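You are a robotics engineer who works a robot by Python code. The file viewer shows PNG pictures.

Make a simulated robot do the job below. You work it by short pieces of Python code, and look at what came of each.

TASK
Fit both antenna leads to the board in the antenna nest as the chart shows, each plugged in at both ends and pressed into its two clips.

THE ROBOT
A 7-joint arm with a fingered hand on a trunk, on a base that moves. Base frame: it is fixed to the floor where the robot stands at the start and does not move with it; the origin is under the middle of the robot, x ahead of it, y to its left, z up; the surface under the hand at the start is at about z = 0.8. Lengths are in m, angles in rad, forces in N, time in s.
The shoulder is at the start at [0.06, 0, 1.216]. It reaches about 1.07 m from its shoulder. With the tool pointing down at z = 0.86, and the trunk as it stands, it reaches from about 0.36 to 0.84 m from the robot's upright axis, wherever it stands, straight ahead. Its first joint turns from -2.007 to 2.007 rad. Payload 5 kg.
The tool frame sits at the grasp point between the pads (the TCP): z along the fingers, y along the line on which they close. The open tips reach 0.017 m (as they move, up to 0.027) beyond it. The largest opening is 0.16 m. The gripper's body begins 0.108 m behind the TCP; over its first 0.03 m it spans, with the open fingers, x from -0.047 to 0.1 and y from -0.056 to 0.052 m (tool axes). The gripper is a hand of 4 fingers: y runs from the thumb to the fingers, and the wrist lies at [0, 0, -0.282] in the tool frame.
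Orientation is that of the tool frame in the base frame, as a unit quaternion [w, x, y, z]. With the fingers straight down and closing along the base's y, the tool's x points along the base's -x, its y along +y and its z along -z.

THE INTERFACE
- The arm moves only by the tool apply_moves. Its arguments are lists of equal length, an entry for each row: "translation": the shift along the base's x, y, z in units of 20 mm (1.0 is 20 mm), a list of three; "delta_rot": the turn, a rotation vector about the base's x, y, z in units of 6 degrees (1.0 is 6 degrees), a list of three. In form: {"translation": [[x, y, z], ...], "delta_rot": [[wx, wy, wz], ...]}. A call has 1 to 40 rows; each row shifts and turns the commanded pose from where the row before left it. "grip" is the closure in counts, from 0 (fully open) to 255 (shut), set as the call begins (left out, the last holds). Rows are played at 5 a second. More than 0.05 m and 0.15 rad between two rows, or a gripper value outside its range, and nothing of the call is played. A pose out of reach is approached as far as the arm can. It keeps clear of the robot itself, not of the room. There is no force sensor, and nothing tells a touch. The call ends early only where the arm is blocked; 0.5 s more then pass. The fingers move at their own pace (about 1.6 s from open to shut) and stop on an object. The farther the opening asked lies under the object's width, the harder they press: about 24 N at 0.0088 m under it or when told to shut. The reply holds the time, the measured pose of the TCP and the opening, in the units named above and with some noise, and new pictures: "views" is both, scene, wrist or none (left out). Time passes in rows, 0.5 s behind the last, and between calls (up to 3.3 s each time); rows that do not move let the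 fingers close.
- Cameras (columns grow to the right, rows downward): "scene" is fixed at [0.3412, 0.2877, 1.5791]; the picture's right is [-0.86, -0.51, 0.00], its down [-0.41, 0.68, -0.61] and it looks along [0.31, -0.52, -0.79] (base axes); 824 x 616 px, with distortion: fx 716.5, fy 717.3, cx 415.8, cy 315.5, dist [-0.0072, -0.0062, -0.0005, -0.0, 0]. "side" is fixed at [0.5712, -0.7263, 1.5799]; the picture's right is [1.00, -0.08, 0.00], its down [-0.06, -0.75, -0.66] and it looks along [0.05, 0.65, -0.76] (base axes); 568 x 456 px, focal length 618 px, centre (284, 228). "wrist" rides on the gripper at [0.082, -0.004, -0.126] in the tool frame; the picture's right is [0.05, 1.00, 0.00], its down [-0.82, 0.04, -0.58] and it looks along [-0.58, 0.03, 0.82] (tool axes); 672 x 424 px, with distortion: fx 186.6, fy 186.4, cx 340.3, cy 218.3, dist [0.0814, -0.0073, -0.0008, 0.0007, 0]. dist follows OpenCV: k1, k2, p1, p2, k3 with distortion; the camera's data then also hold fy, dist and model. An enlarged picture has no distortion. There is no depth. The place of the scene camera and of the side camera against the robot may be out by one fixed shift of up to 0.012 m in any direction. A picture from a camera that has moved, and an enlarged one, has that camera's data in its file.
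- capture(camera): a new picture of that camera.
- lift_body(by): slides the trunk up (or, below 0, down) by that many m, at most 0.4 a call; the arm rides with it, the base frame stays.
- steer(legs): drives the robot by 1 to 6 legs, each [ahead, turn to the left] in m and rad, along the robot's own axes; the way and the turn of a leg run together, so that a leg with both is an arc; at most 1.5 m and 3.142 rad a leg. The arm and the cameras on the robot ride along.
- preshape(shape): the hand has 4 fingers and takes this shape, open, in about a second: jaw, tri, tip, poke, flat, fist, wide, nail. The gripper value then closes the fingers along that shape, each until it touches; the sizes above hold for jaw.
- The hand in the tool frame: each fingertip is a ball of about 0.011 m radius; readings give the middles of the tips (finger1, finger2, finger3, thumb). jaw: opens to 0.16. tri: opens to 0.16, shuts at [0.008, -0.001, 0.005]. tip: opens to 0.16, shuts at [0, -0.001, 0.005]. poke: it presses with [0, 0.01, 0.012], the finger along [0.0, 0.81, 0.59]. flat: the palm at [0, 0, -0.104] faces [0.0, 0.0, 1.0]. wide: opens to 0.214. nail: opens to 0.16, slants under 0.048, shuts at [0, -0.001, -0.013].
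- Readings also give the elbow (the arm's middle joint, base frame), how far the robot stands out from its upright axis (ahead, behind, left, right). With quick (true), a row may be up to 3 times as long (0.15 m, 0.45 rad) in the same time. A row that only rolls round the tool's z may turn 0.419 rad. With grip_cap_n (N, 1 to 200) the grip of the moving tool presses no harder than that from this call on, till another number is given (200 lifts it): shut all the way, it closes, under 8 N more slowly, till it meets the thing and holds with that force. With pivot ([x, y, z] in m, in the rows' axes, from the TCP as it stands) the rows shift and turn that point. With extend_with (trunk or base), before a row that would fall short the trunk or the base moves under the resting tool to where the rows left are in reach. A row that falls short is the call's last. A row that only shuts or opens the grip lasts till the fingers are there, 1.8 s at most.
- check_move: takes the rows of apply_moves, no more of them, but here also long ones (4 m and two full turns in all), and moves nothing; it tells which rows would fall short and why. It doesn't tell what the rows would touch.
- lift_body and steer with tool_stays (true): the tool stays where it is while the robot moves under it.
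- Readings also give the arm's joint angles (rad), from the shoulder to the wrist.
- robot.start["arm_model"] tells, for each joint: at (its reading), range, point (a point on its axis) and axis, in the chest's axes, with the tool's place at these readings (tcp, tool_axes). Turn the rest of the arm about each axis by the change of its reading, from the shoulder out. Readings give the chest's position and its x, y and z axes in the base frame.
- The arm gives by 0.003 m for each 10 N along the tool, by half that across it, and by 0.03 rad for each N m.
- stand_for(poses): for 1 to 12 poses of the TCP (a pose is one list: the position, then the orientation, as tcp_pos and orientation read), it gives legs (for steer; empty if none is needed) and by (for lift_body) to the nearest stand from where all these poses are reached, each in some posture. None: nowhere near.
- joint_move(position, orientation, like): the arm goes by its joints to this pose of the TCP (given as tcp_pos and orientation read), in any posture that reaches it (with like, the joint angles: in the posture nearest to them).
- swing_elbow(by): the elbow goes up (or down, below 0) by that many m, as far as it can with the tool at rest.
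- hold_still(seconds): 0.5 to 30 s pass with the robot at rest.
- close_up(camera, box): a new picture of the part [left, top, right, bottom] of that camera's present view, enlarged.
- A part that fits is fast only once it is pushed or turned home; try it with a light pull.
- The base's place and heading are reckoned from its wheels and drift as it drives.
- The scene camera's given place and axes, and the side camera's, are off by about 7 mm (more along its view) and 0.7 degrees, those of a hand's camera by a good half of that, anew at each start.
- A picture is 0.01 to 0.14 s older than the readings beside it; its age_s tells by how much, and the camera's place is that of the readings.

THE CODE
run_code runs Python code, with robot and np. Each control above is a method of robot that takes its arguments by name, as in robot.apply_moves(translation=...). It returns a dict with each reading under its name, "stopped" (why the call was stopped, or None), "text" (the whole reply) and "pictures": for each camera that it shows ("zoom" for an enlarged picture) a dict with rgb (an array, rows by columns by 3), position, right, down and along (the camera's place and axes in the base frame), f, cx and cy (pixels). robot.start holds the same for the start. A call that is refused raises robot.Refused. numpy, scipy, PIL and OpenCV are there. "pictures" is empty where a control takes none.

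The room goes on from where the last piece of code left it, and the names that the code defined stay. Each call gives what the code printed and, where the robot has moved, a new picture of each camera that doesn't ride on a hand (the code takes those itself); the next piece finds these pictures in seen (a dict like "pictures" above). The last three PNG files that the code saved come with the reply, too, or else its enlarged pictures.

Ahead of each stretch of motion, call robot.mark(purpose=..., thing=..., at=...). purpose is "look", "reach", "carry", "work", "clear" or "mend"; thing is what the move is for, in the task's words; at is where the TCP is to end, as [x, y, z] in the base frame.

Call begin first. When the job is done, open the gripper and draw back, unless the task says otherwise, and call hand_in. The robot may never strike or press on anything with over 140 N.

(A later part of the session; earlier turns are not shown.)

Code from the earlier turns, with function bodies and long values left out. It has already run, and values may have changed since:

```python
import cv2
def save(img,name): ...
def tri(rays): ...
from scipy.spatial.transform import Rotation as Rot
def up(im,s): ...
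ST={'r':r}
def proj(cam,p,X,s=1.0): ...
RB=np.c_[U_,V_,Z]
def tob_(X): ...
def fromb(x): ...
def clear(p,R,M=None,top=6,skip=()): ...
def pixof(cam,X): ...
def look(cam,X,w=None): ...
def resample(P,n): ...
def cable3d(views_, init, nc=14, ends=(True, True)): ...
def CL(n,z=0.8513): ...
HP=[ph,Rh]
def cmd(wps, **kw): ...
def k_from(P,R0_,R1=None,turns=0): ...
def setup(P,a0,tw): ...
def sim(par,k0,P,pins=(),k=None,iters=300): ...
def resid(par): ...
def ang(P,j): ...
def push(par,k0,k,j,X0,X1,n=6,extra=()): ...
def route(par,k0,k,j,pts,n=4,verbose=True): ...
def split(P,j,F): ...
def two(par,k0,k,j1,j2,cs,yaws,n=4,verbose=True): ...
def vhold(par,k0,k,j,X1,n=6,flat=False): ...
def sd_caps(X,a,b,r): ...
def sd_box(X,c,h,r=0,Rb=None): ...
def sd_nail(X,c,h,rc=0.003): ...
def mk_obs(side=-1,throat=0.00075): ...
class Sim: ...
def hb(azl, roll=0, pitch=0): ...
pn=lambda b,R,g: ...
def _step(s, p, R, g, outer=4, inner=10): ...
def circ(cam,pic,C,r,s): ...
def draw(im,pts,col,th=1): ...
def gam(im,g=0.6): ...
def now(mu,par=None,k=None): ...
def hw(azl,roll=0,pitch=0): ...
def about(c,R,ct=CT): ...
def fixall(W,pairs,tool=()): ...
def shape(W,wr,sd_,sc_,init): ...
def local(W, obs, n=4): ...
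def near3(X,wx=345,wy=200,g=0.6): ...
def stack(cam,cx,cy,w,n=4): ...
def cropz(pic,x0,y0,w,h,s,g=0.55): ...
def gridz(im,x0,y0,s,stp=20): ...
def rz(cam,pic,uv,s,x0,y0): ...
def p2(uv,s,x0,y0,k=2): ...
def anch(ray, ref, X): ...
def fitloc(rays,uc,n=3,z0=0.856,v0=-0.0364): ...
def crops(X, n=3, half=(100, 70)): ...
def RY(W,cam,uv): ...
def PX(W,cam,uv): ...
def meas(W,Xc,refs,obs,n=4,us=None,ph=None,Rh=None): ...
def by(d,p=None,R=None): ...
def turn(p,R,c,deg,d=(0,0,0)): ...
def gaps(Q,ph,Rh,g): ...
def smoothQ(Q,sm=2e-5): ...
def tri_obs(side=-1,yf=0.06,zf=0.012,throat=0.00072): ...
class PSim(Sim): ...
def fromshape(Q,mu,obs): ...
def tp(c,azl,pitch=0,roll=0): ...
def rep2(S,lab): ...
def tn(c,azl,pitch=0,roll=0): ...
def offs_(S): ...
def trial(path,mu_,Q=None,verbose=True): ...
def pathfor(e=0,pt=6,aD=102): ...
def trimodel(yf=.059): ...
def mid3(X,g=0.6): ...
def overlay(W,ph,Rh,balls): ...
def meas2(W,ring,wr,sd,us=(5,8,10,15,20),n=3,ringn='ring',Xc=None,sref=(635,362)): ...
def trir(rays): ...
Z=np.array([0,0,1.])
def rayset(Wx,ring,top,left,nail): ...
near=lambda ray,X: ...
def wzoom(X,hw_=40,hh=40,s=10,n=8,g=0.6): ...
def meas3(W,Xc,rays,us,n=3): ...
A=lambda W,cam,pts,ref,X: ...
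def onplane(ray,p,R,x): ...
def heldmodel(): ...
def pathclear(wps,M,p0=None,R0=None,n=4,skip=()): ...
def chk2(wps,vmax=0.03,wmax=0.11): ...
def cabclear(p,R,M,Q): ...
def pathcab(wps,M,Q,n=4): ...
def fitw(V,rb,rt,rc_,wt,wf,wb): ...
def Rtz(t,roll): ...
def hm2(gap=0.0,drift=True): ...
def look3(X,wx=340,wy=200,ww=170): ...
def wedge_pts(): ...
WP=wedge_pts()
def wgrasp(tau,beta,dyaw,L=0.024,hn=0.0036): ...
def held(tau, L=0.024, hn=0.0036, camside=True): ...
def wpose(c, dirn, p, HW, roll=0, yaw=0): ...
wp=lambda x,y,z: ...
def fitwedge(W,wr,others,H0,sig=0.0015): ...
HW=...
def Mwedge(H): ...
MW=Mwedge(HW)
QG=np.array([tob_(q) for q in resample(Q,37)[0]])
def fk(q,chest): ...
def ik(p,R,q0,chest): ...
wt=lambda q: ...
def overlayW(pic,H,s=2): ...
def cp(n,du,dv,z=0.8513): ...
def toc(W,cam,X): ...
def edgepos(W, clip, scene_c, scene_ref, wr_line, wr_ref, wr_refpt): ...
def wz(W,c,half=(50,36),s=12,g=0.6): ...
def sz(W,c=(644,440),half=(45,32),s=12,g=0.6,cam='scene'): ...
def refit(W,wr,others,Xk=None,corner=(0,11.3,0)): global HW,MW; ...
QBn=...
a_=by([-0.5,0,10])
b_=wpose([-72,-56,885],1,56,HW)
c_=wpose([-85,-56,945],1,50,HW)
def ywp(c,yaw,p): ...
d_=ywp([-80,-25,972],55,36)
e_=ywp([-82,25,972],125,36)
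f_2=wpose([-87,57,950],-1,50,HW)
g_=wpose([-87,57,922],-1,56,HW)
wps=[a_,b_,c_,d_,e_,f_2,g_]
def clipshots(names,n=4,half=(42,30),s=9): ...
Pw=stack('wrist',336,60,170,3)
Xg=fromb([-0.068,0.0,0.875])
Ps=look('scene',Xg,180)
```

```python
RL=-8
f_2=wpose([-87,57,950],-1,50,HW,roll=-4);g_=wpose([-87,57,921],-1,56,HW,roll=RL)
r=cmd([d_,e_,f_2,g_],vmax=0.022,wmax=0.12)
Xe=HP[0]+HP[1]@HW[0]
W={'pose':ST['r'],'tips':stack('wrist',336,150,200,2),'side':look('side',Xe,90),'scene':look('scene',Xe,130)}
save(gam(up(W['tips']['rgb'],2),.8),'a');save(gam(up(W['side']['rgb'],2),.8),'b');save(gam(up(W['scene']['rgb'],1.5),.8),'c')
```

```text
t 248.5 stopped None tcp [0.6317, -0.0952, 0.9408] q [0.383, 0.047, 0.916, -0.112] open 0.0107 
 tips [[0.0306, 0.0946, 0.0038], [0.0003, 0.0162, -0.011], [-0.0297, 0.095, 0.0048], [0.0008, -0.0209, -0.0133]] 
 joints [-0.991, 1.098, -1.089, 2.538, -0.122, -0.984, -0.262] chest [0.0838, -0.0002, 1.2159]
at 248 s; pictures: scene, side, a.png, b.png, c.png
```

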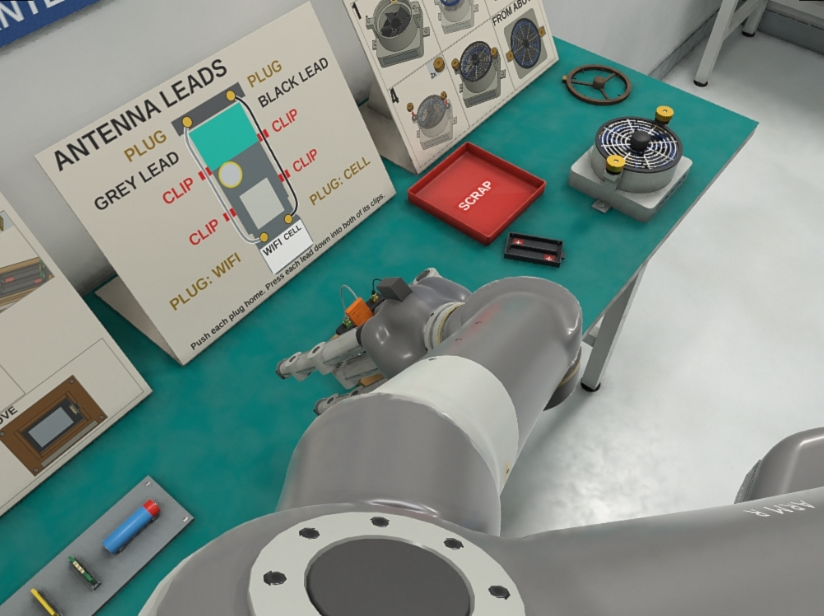

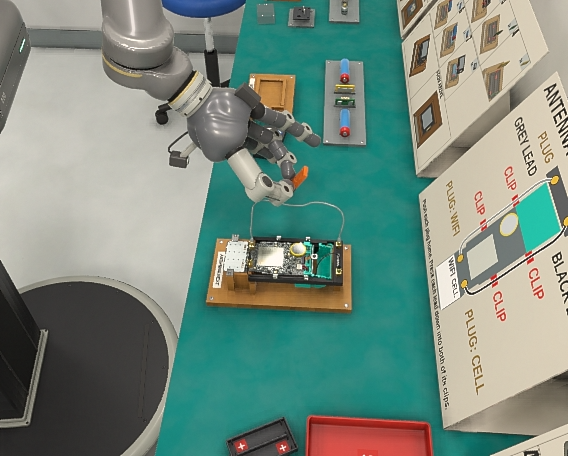

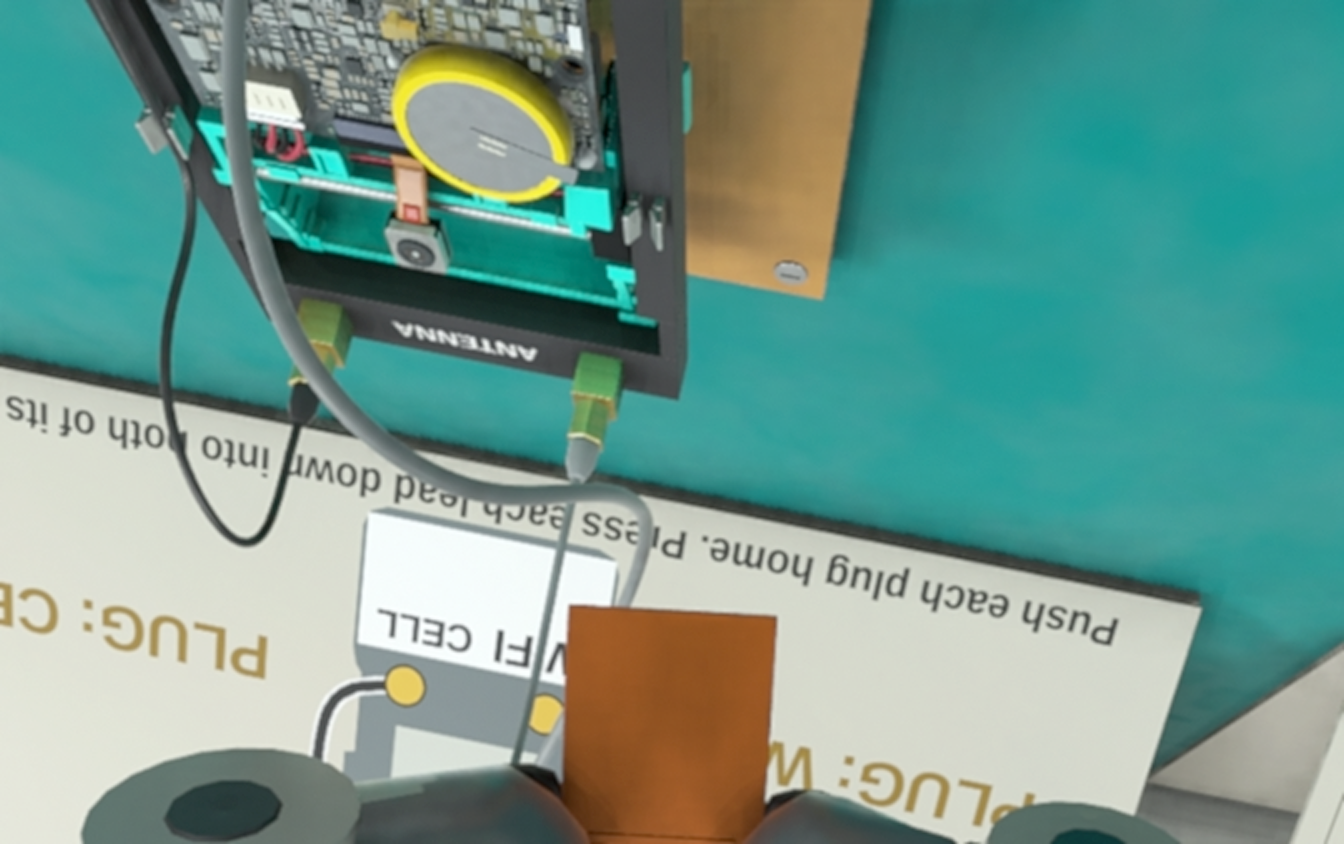

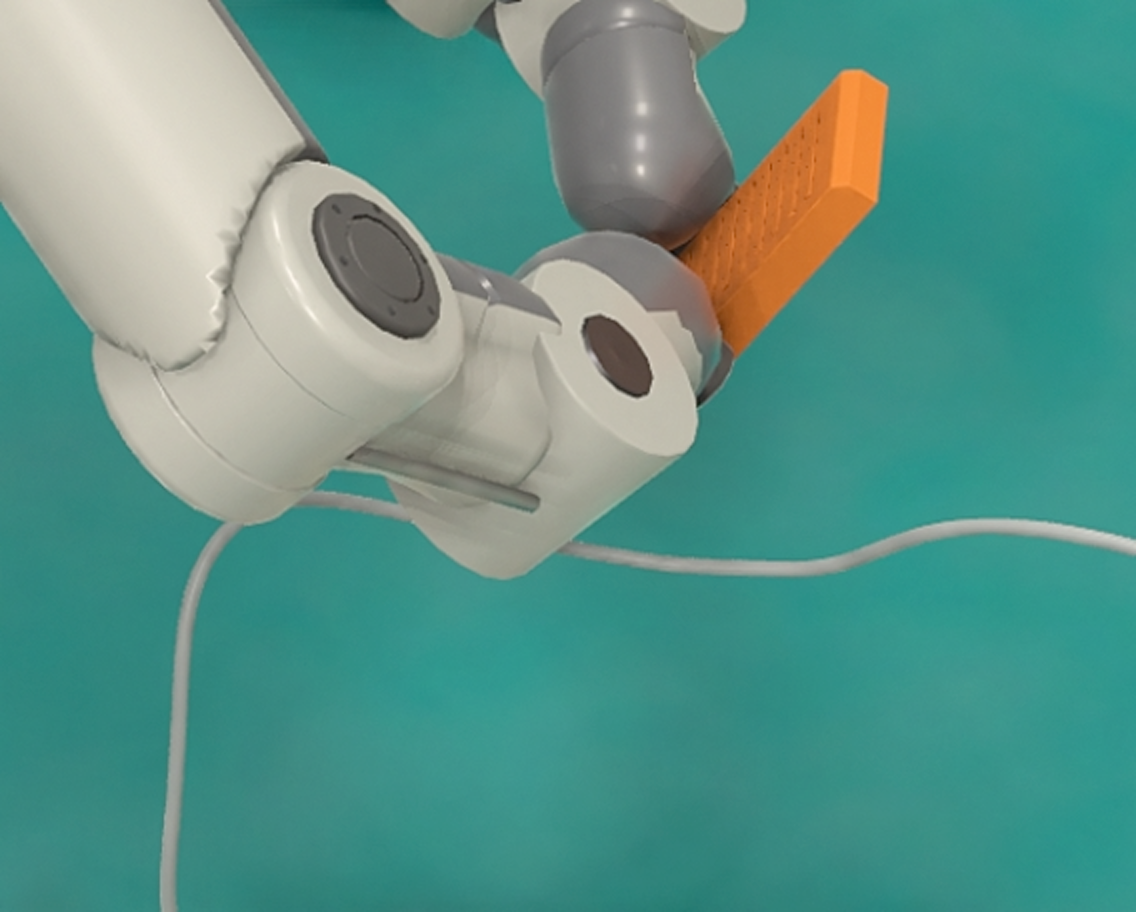

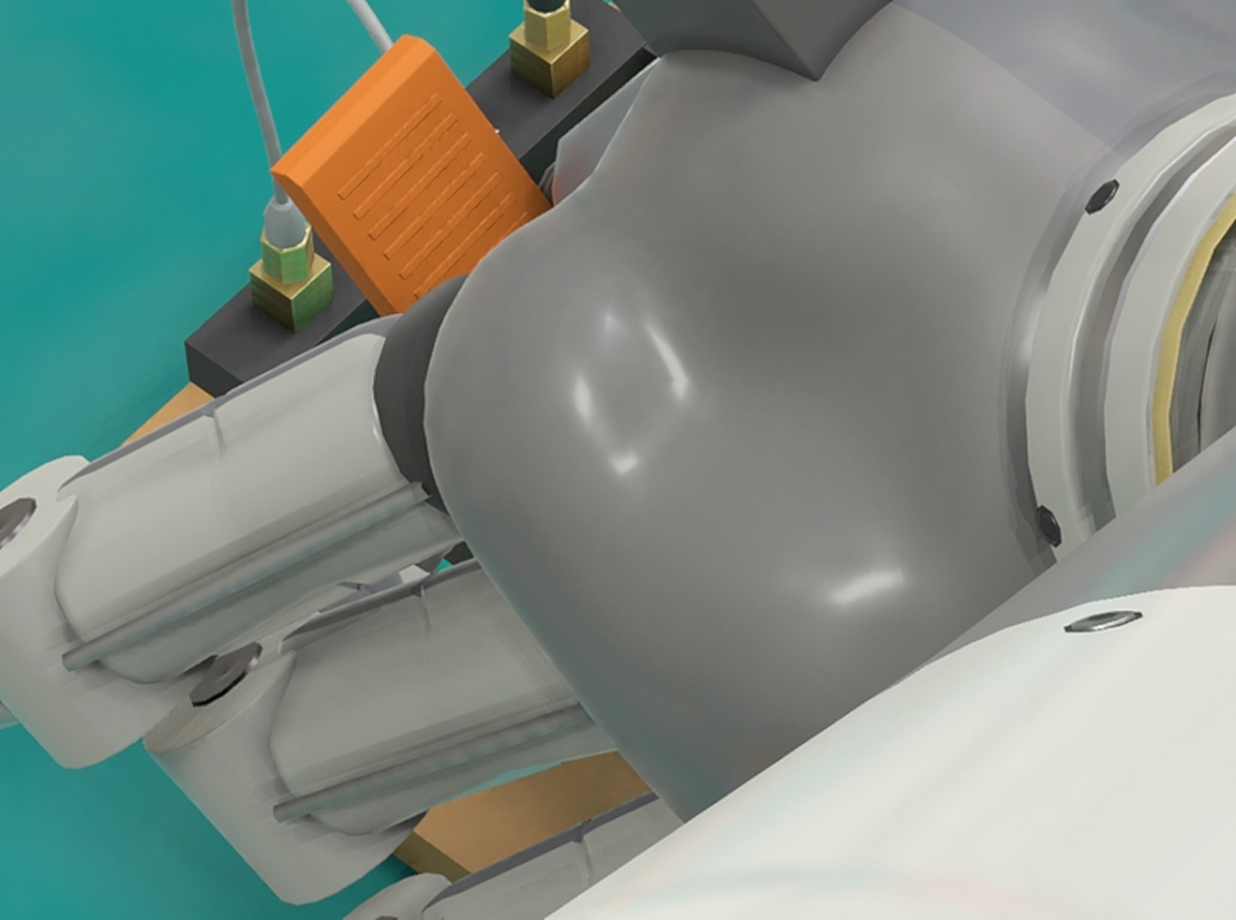

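```python
print(ST['r']['elbow'])
wt=lambda q:HW[0]+HW[1]@np.array(q)/1000
ph,Rh=fixall(W,[(CL('clipG1'),(645,231)),(CL('clipB1'),(161,133)),(fromb([0,0.026,0.869]),(578,481)),(fromb([0.0001,-0.0261,0.869]),(299,424))],
  tool=[('side',wt((-57,11.3,0)),(878,203)),('side',wt((-57,-11.3,0)),(887,86)),('scene',wt((-57,-11.3,0)),(271,169))])
print('rot',np.degrees(Rot.from_matrix(Rh@HP[1].T).as_rotvec()),'edge',tob_(ph+Rh@HW[0])*1000)
im=gam(up(W['tips']['rgb'],2),.8).copy()
for l in WP: draw(im,proj('wrist',W['fix'],ph+(HW[0]+l@HW[1].T)@Rh.T,2),(0,0,255))
Qw=resample(np.array([fromb(q) for q in QG]),271)[0];draw(im,proj('wrist',W['fix'],Qw[20:],2),(255,0,255))
for s_ in(110,120,130):
    c=proj('wrist',W['fix'],Qw[s_],2)[0];cv2.circle(im,tuple(int(x) for x in c),4,(255,0,0),2);print(s_,tob_(Qw[s_])*1000)
save(im,'a')
```

```text
[0.3627, 0.2766, 1.3748]
hand fix mm [ 0.9  -1.29  0.54] [ 0.  -0.1  1.   3.4 -1.1 -3.  -1.8 -1.1  0.3  1.6 -0.2  1.3  1.  -1.9]
hand - HP (board mm) [ 3.41 -1.22 -0.45]
rot [ 0.0903 -0.013  -0.1103] edge [-83.604   55.834  920.5444]
110 [-88.103   51.201  911.5705]
120 [-78.1693  51.0522 910.1966]
130 [-68.2253  49.8565 910.8266]
at 248 s; pictures: a.png
```

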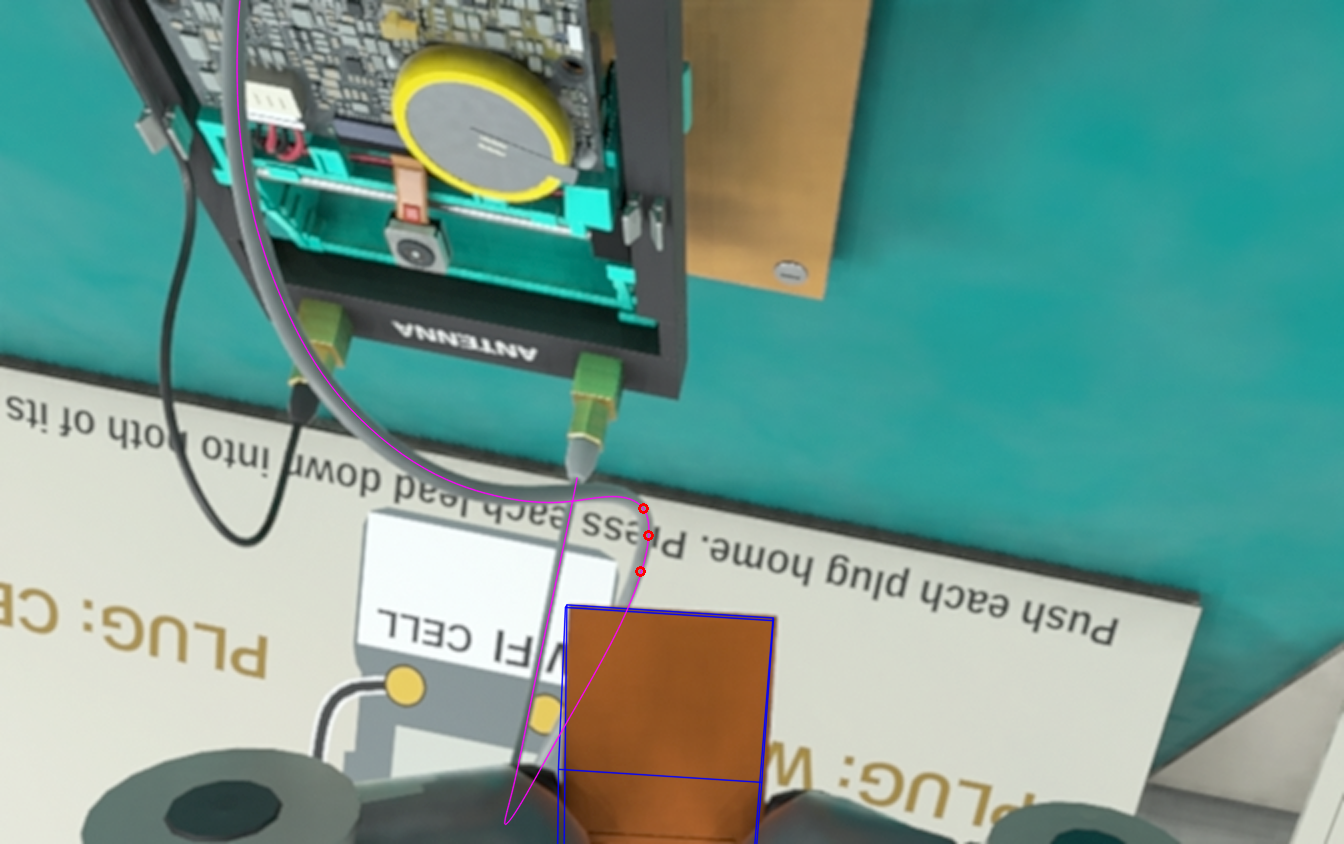

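```python
HP[0]=HP[0]+RB@np.array([3.4,-1.2,-0.45])/1000
XG2=CL('clipG2');XG1=CL('clipG1')
robot.mark(purpose='work',thing='press the grey lead down into its clip nearer WIFI',at=wpose([-87.2,43.3,846.3],-1,56,HW,roll=RL)[0].round(4).tolist())
r=cmd([wpose([-84,57.2,911],-1,56,HW,roll=RL),wpose([-86,50,884],-1,56,HW,roll=RL)],vmax=0.005)
def lookG(wy=140,ww=170):
    Xe=HP[0]+HP[1]@HW[0]
    W={'pose':ST['r'],'tips':stack('wrist',336,wy,ww,2),'side':look('side',Xe+Z*0.01,110),'scene':look('scene',Xe,130)}
    save(gam(up(W['tips']['rgb'],2),.8),'a');save(gam(up(W['side']['rgb'],2),.8),'b');return W
W=lookG()
```

```text
t 250.6 stopped None tcp [0.6293, -0.1, 0.9053] q [0.383, 0.047, 0.916, -0.112] open 0.0107 
 tips [[0.0306, 0.0946, 0.0038], [0.0003, 0.0162, -0.011], [-0.0297, 0.095, 0.0048], [0.0008, -0.0209, -0.0133]] 
 joints [-0.935, 1.187, -0.997, 2.513, 0.0, -1.056, -0.262] chest [0.0837, -0.0003, 1.2158]
at 251 s; pictures: scene, side, a.png, b.png
```

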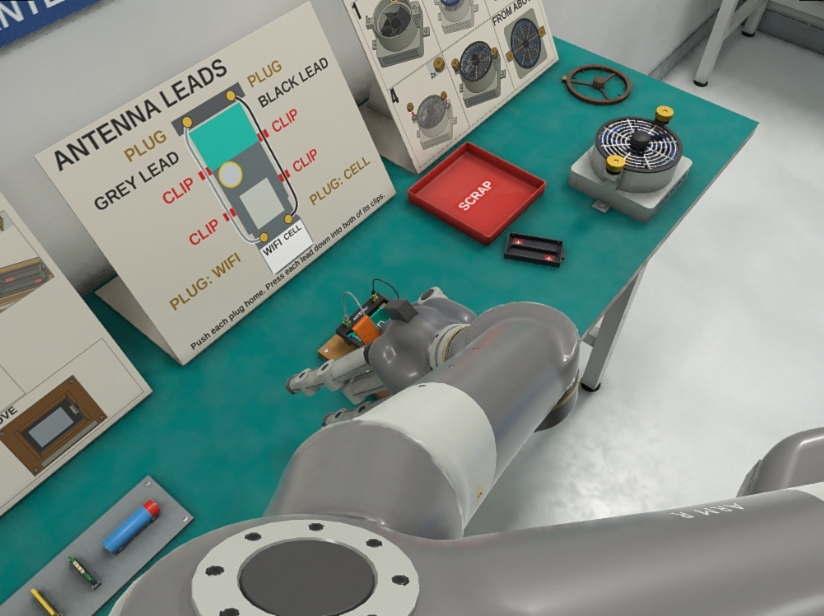

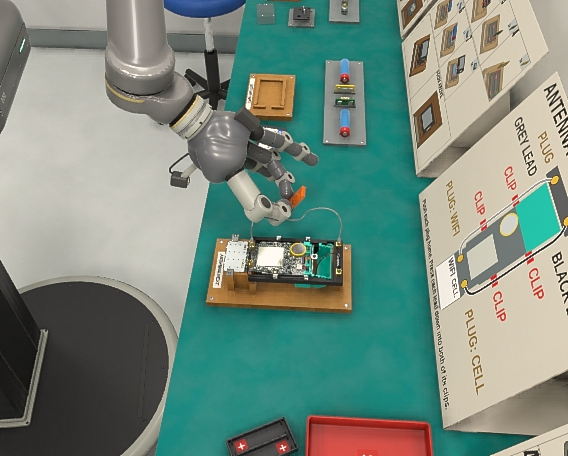

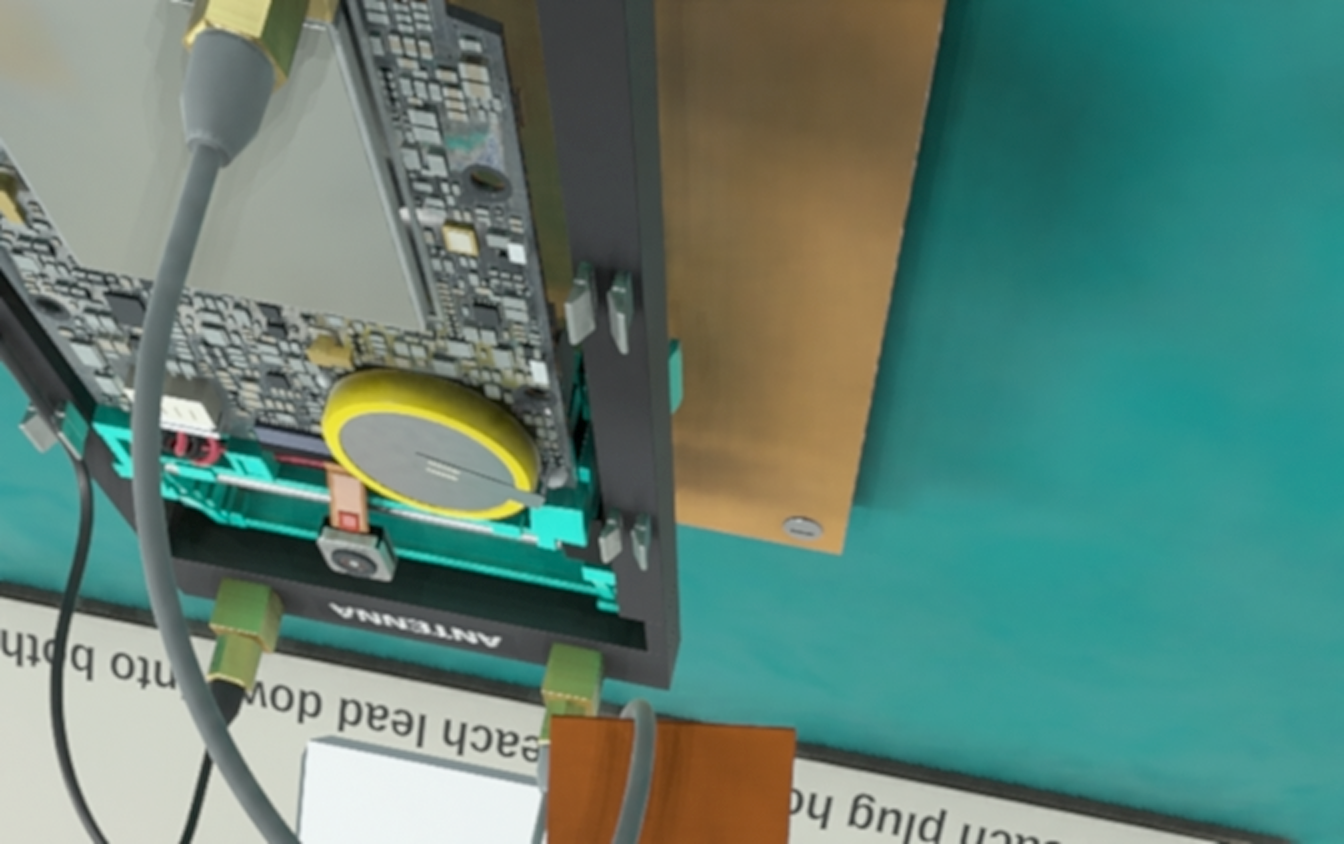

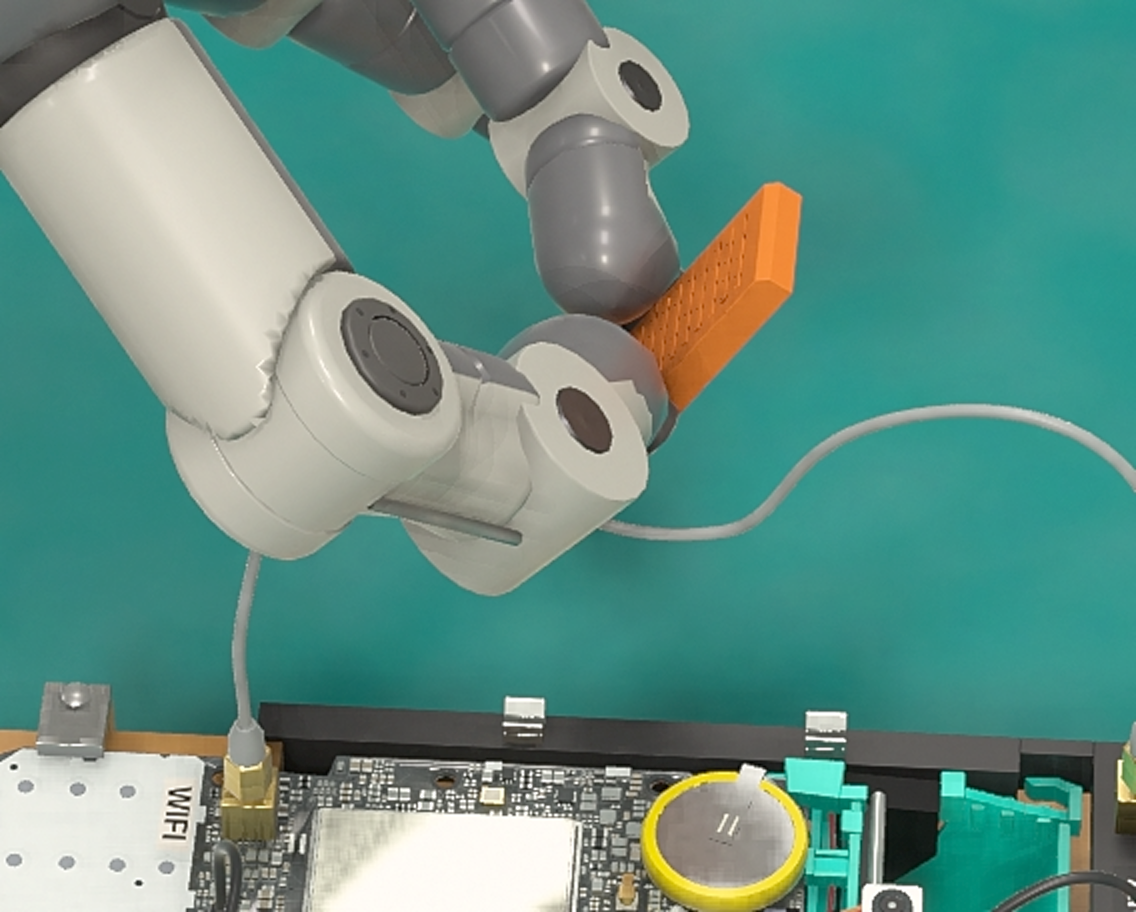

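```python
RL=-12
r=cmd([wpose([-86.5,46.5,876],-1,56,HW,roll=RL),wpose([-87,42,863],-1,56,HW,roll=RL)],vmax=0.004,wmax=0.03)
W=lookG(wy=165,ww=150)
```

```text
t 252.5 stopped None tcp [0.6265, -0.1073, 0.8842] q [0.377, 0.032, 0.914, -0.146] open 0.0107 
 tips [[0.0306, 0.0946, 0.0038], [0.0003, 0.0162, -0.011], [-0.0297, 0.095, 0.0048], [0.0008, -0.0209, -0.0133]] 
 joints [-0.963, 1.281, -0.958, 2.485, 0.082, -1.021, -0.293] chest [0.0837, -0.0003, 1.2158]
at 253 s; pictures: scene, side, a.png, b.png
```

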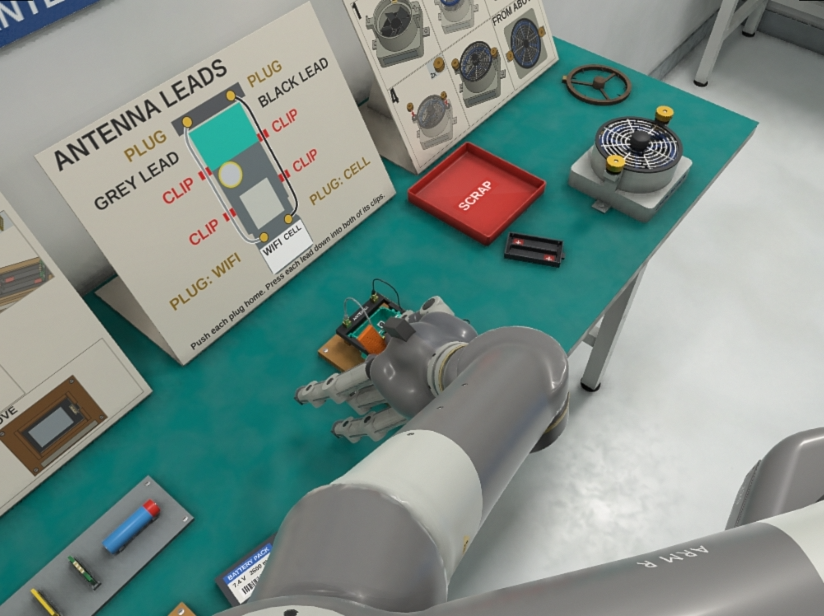

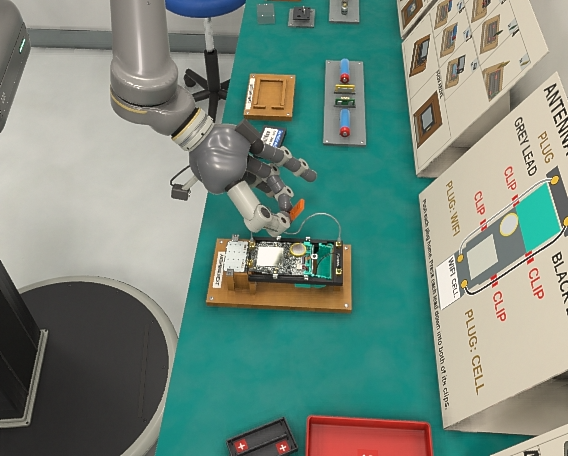

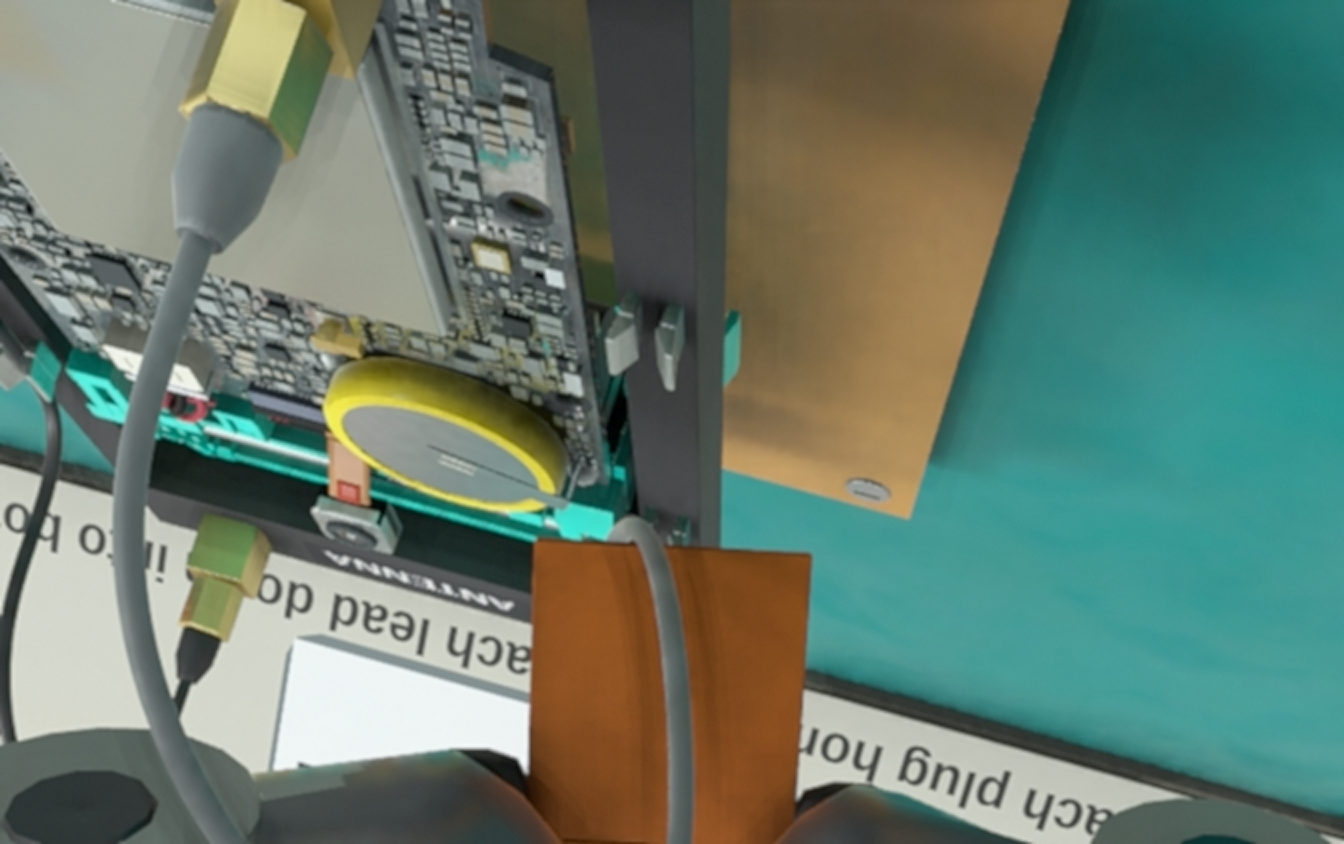

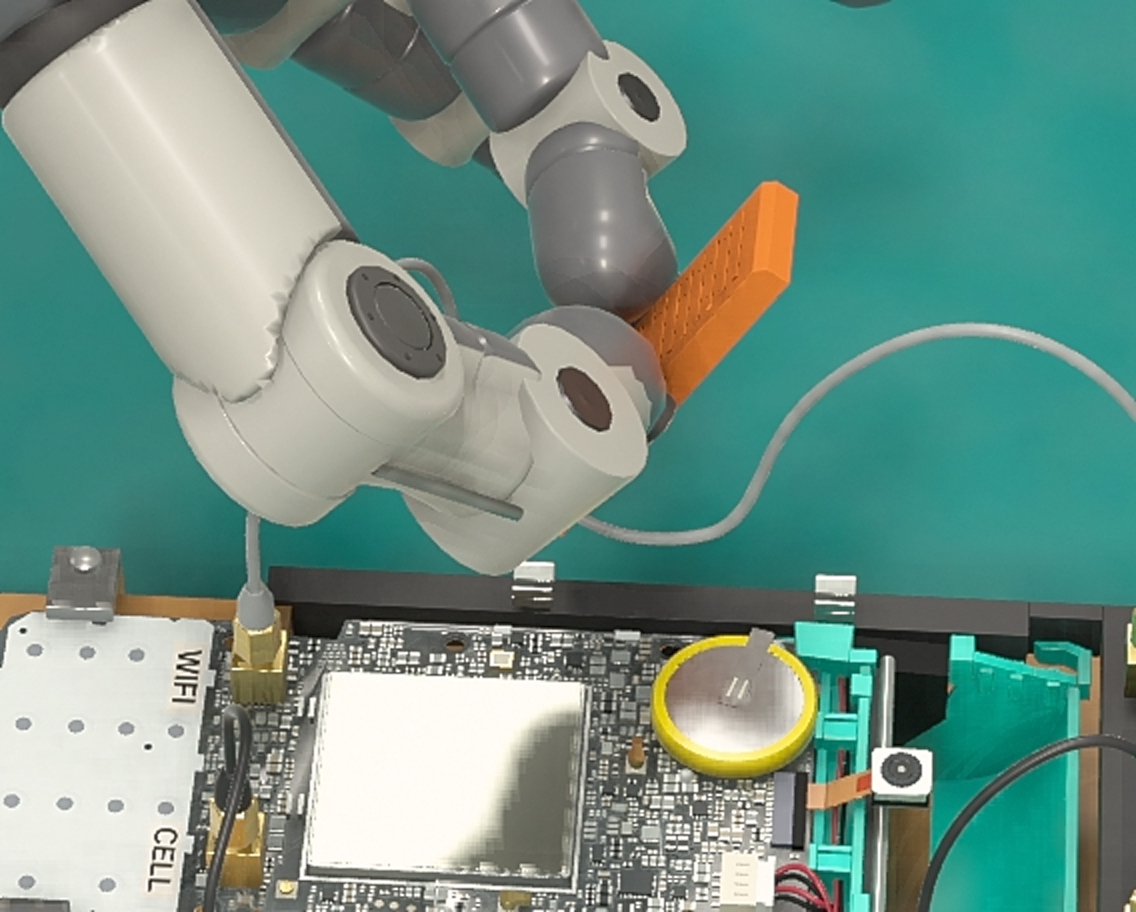

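```python
Xk0=[('side',wt((-57,11.3,0)),(790,283)),('side',wt((-57,-11.3,0)),(799,196))]
ph,Rh=fixall(W,[(cp('clipG2',3,-2.3),(617,376)),(cp('clipG2',3,2.3),(670,391)),(fromb([-0.131,0.017,0.869]),(200,243))],tool=Xk0)
print('edge',tob_(ph+Rh@HW[0])*1000,'corner',tob_(ph+Rh@wt((0,11.3,0)))*1000)
print('corner px side',proj('side',W['side'],ph+Rh@wt((0,11.3,0)),2),'wrist',proj('wrist',W['fix'],ph+Rh@wt((0,11.3,0)),2))
wr=[(680,800),(678,700),(668,620),(655,565),(643,535),(630,525),(616,535)]
sd=[(582,520),(620,533),(670,540),(710,533),(740,512),(760,475),(785,425),(830,380),(890,345),(960,328),(1040,343),(1100,385)]
init=[fromb(np.array(q)/1000) for q in [(-105,44,888),(-98,42,872),(-87,39,862),(-75,37,859),(-62,36,866),(-55,34,885),(-45,32,905),(-28,30,918),(-10,28,912)]]
Q,L=cable3d([('wrist',W['fix'],2,np.array(wr,float)),('side',W['side'],2,np.array(sd,float))],init,nc=12,ends=(False,False))
print((np.array([tob_(q) for q in Q[::5]])*1000).round(1))
```

```text
hand fix mm [ 0.04 -0.38  1.6 ] [-0.1  0.1 -0.  -0.1 -0.4 -0.8 -0.1  1.3 -1.1  0.5]
hand - HP (board mm) [-0.3   0.71  0.69]
edge [-87.3862  42.6822 863.7547] corner [-87.4005  31.6354 866.133 ]
corner px side [[561.5405 540.5102]] wrist [[533.2018 537.9782]]
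cable length 0.1550 rms 0.26
[[-116.4   50.7  886.8]
 [-112.8   48.3  880.3]
 [-108.6   45.7  874.4]
 [-103.3   42.9  869.5]
 [ -96.8   40.4  866.3]
 [ -89.5   38.1  865.1]
 [ -82.3   35.3  865.4]
 [ -75.6   32.   867.2]
 [ -69.6   28.8  870.9]
 [ -64.7   26.1  876.3]
 [ -61.3   24.1  882.9]
 [ -59.    22.9  890.2]
 [ -57.2   22.5  897.8]
 [ -54.7   22.3  905.1]
 [ -51.    22.   911.9]
 [ -46.4   21.6  918.1]
 [ -40.9   21.   923.5]
 [ -34.8   19.8  928.1]
 [ -28.3   17.6  931.6]
 [ -21.5   14.3  933.4]
 [ -15.1    9.9  933.1]]
at 253 s; pictures: none, as the robot has not moved
```

```python
HP[0]=HP[0]+RB@np.array([-0.3,0.7,0.7])/1000
w=wpose([-97.3,41.1,853.3],-1,56,HW,roll=RL)
print(clear(*wpose([-98,41.1,846.5],-1,56,HW,roll=RL),MW,4),cabclear(*wpose([-98,41.1,846.5],-1,56,HW,roll=RL),MW,QBn))
r=cmd([wpose([-95,41.3,859],-1,56,HW,roll=RL),w],vmax=0.003)
W=crops(XG2+Z*0.002)
```

```text
[(0.6, 'wedge', 'railG'), (8.8, 'park1d', 'table'), (14.0, 'tnail', 'clipG2'), (16.5, 'ttip', 'clipG2')] (10.7, 'tdip')
t 254.4 stopped None tcp [0.6166, -0.1078, 0.8742] q [0.377, 0.032, 0.914, -0.146] open 0.0107 
 tips [[0.0306, 0.0946, 0.0038], [0.0003, 0.0162, -0.011], [-0.0297, 0.095, 0.0048], [0.0008, -0.0209, -0.0133]] 
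 joints [-0.965, 1.323, -0.923, 2.494, 0.143, -1.059, -0.281] chest [0.0821, -0.0002, 1.2195]
at 254 s; pictures: scene, side, a.png, b.png, c.png
```

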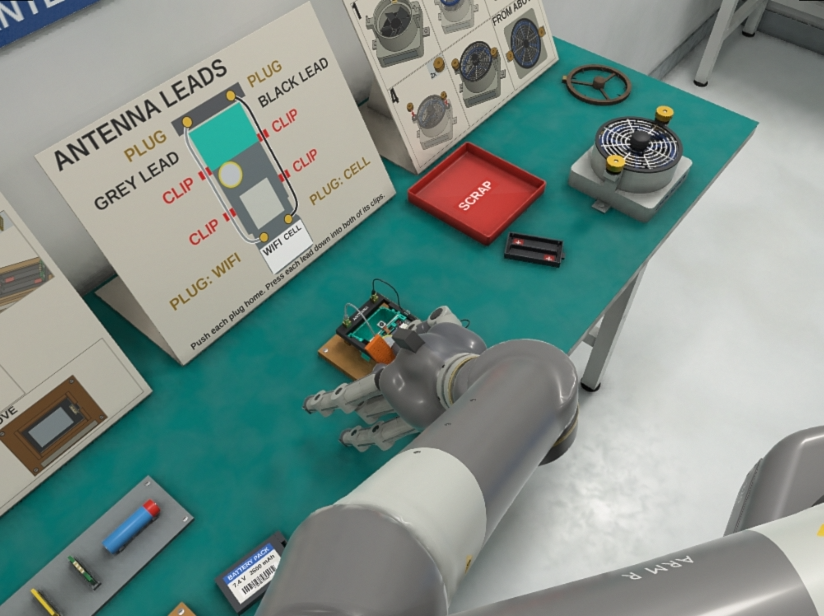

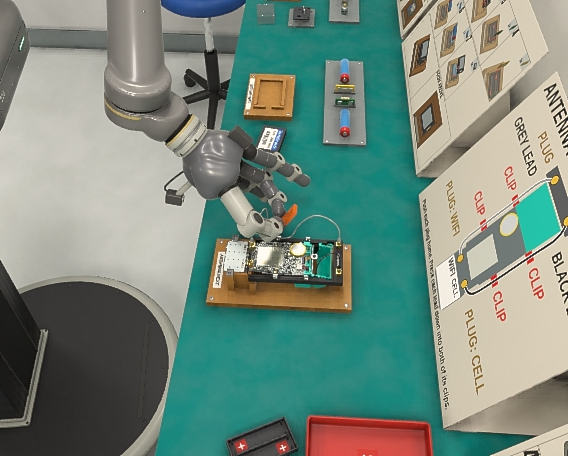

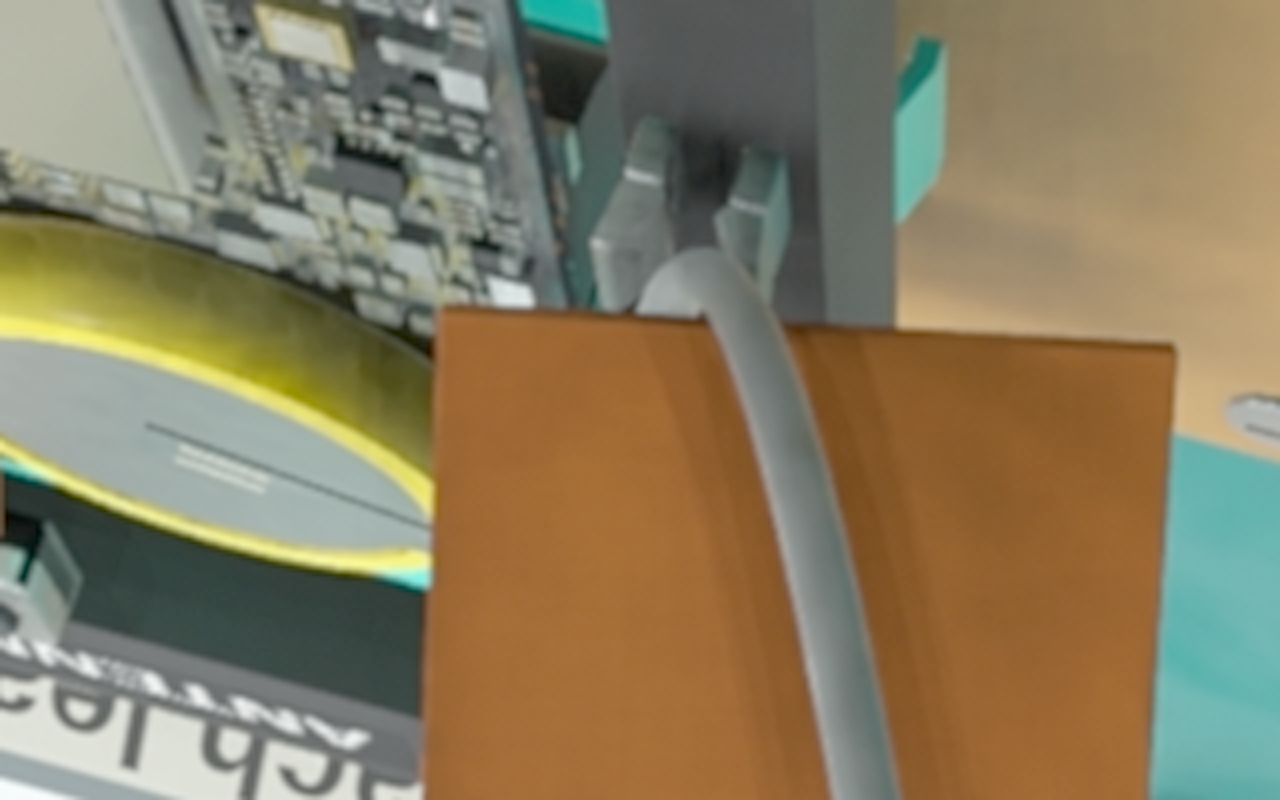

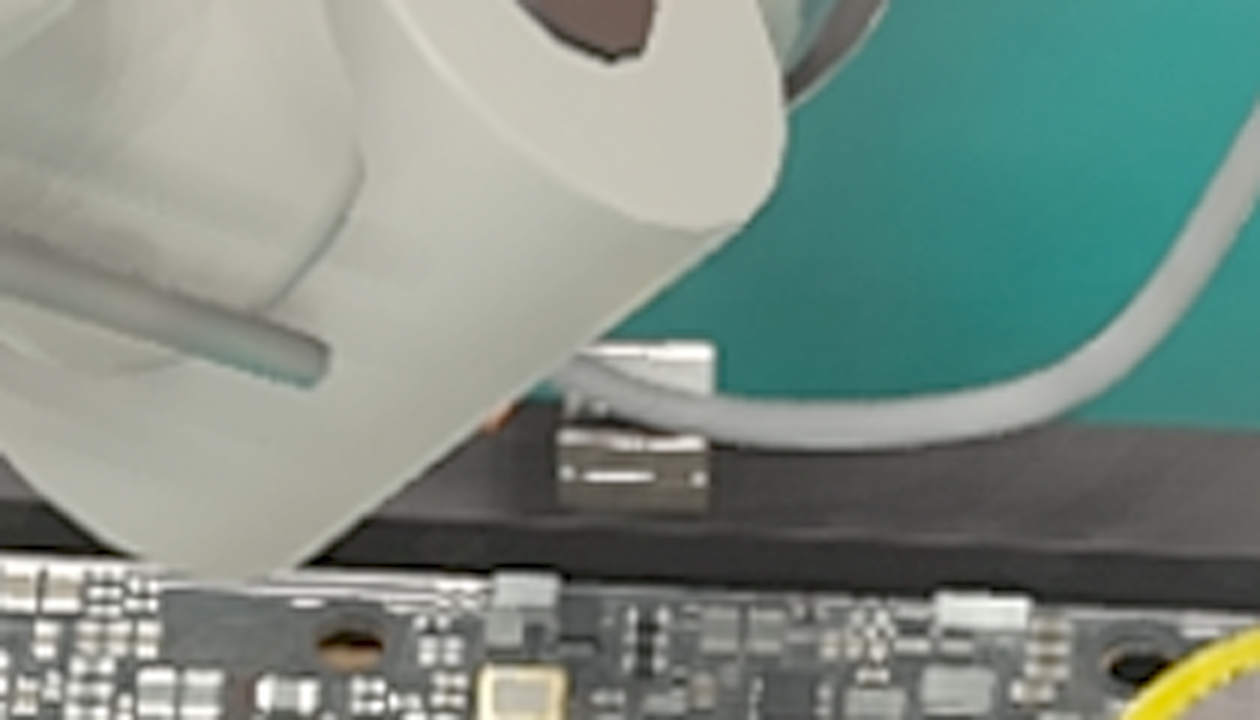

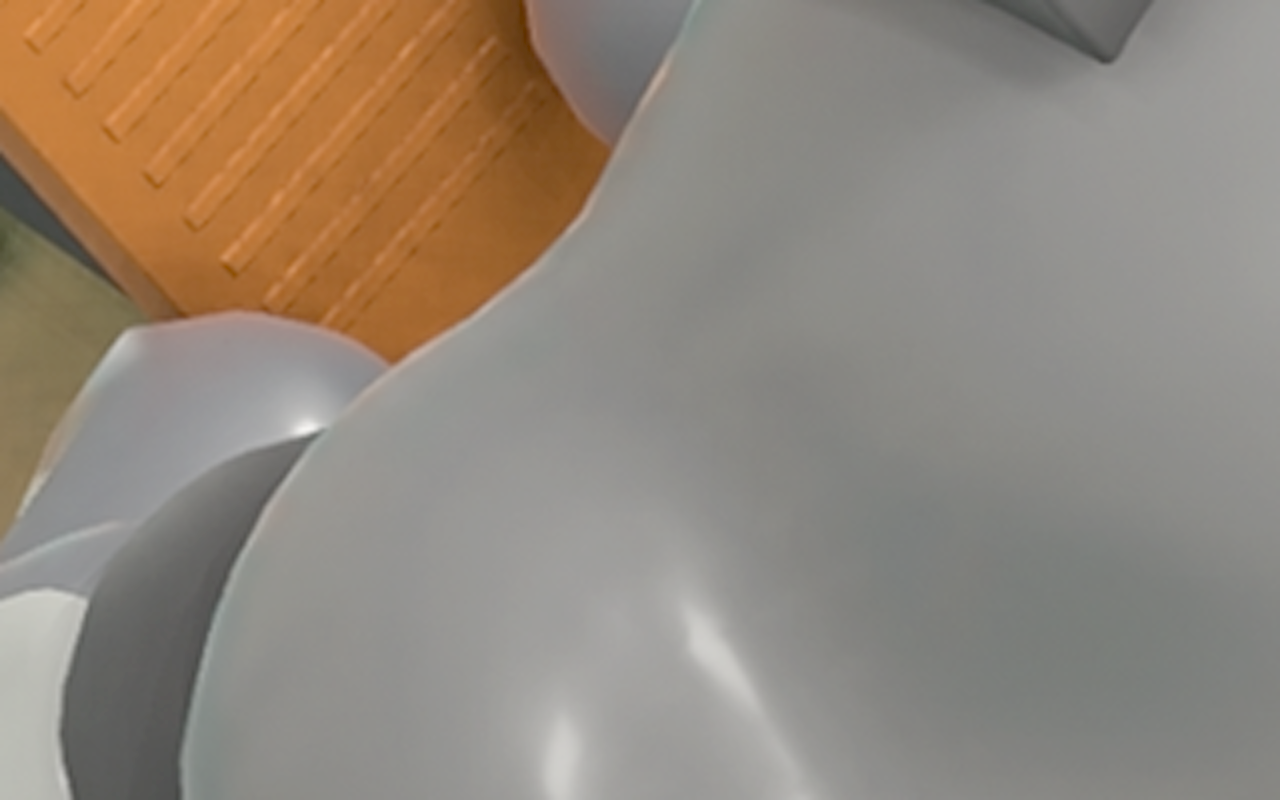

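```python
for cam in('wrist','side'):
    print(cam,[np.round(toc(W,cam,cp('clipG2',du,dv))[0],0).tolist() for du,dv in((0,0),(-3,-2.5),(3,-2.5),(-3,2.5),(3,2.5))],np.round(toc(W,cam,cp('clipG2',-3,-1.6,0.8464))))
def edgeG(W,clip,side_c,side_ref,wr_c,wr_ref,wr_refpt,cable=None):
    Xc=CL(clip);r0=anch(RY(W,'side',side_c),RY(W,'side',side_ref),Xc);r1=anch(RY(W,'wrist',wr_c),RY(W,'wrist',wr_ref),wr_refpt)
    X,e=tri([r0,r1]);print('corner rel clip',((X-Xc)@RB*1000).round(2),'z %.1f'%(X[2]*1000),'miss',np.round(np.array(e)*1000,2))
    if cable is not None:
        o,d=anch(RY(W,'wrist',cable),RY(W,'wrist',wr_ref),wr_refpt);Y=o+d*((X-o)@RB[:,0])/(d@RB[:,0]);print('edge over cable',((Y-Xc)@RB*1000).round(2),'z %.1f'%(Y[2]*1000))
    return X
Xk=edgeG(W,'clipG2',(492,432),(637,393),(440,305),(596,240),cp('clipG2',-3,-2.5),(705,318))
```

```text
wrist [[662.0, 346.0], [582.0, 292.0], [595.0, 358.0], [733.0, 333.0], [739.0, 398.0]] [[653. 159.]]
side [[638.0, 399.0], [560.0, 443.0], [708.0, 450.0], [569.0, 349.0], [716.0, 356.0]] [[563. 503.]]
corner rel clip [-5.44 -6.09  4.32] z 855.6 miss [0.05 0.05]
edge over cable [-5.44  1.93  2.39] z 853.7
at 254 s; pictures: none, as the robot has not moved
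```

```python
r=cmd([by([-0.2,-0.8,-2]),by([-0.7,-1.0,-6.5])],vmax=0.0012)
W11=W;W=crops(XG2+Z*0.002)
```

```text
t 256.3 stopped None tcp [0.6162, -0.1077, 0.8683] q [0.377, 0.032, 0.914, -0.146] open 0.0107 
 tips [[0.0306, 0.0946, 0.0038], [0.0003, 0.0162, -0.011], [-0.0297, 0.095, 0.0048], [0.0008, -0.0209, -0.0133]] 
 joints [-0.96, 1.337, -0.911, 2.489, 0.161, -1.07, -0.279] chest [0.0821, -0.0002, 1.2195]
at 256 s; pictures: scene, side, a.png, b.png, c.png
```

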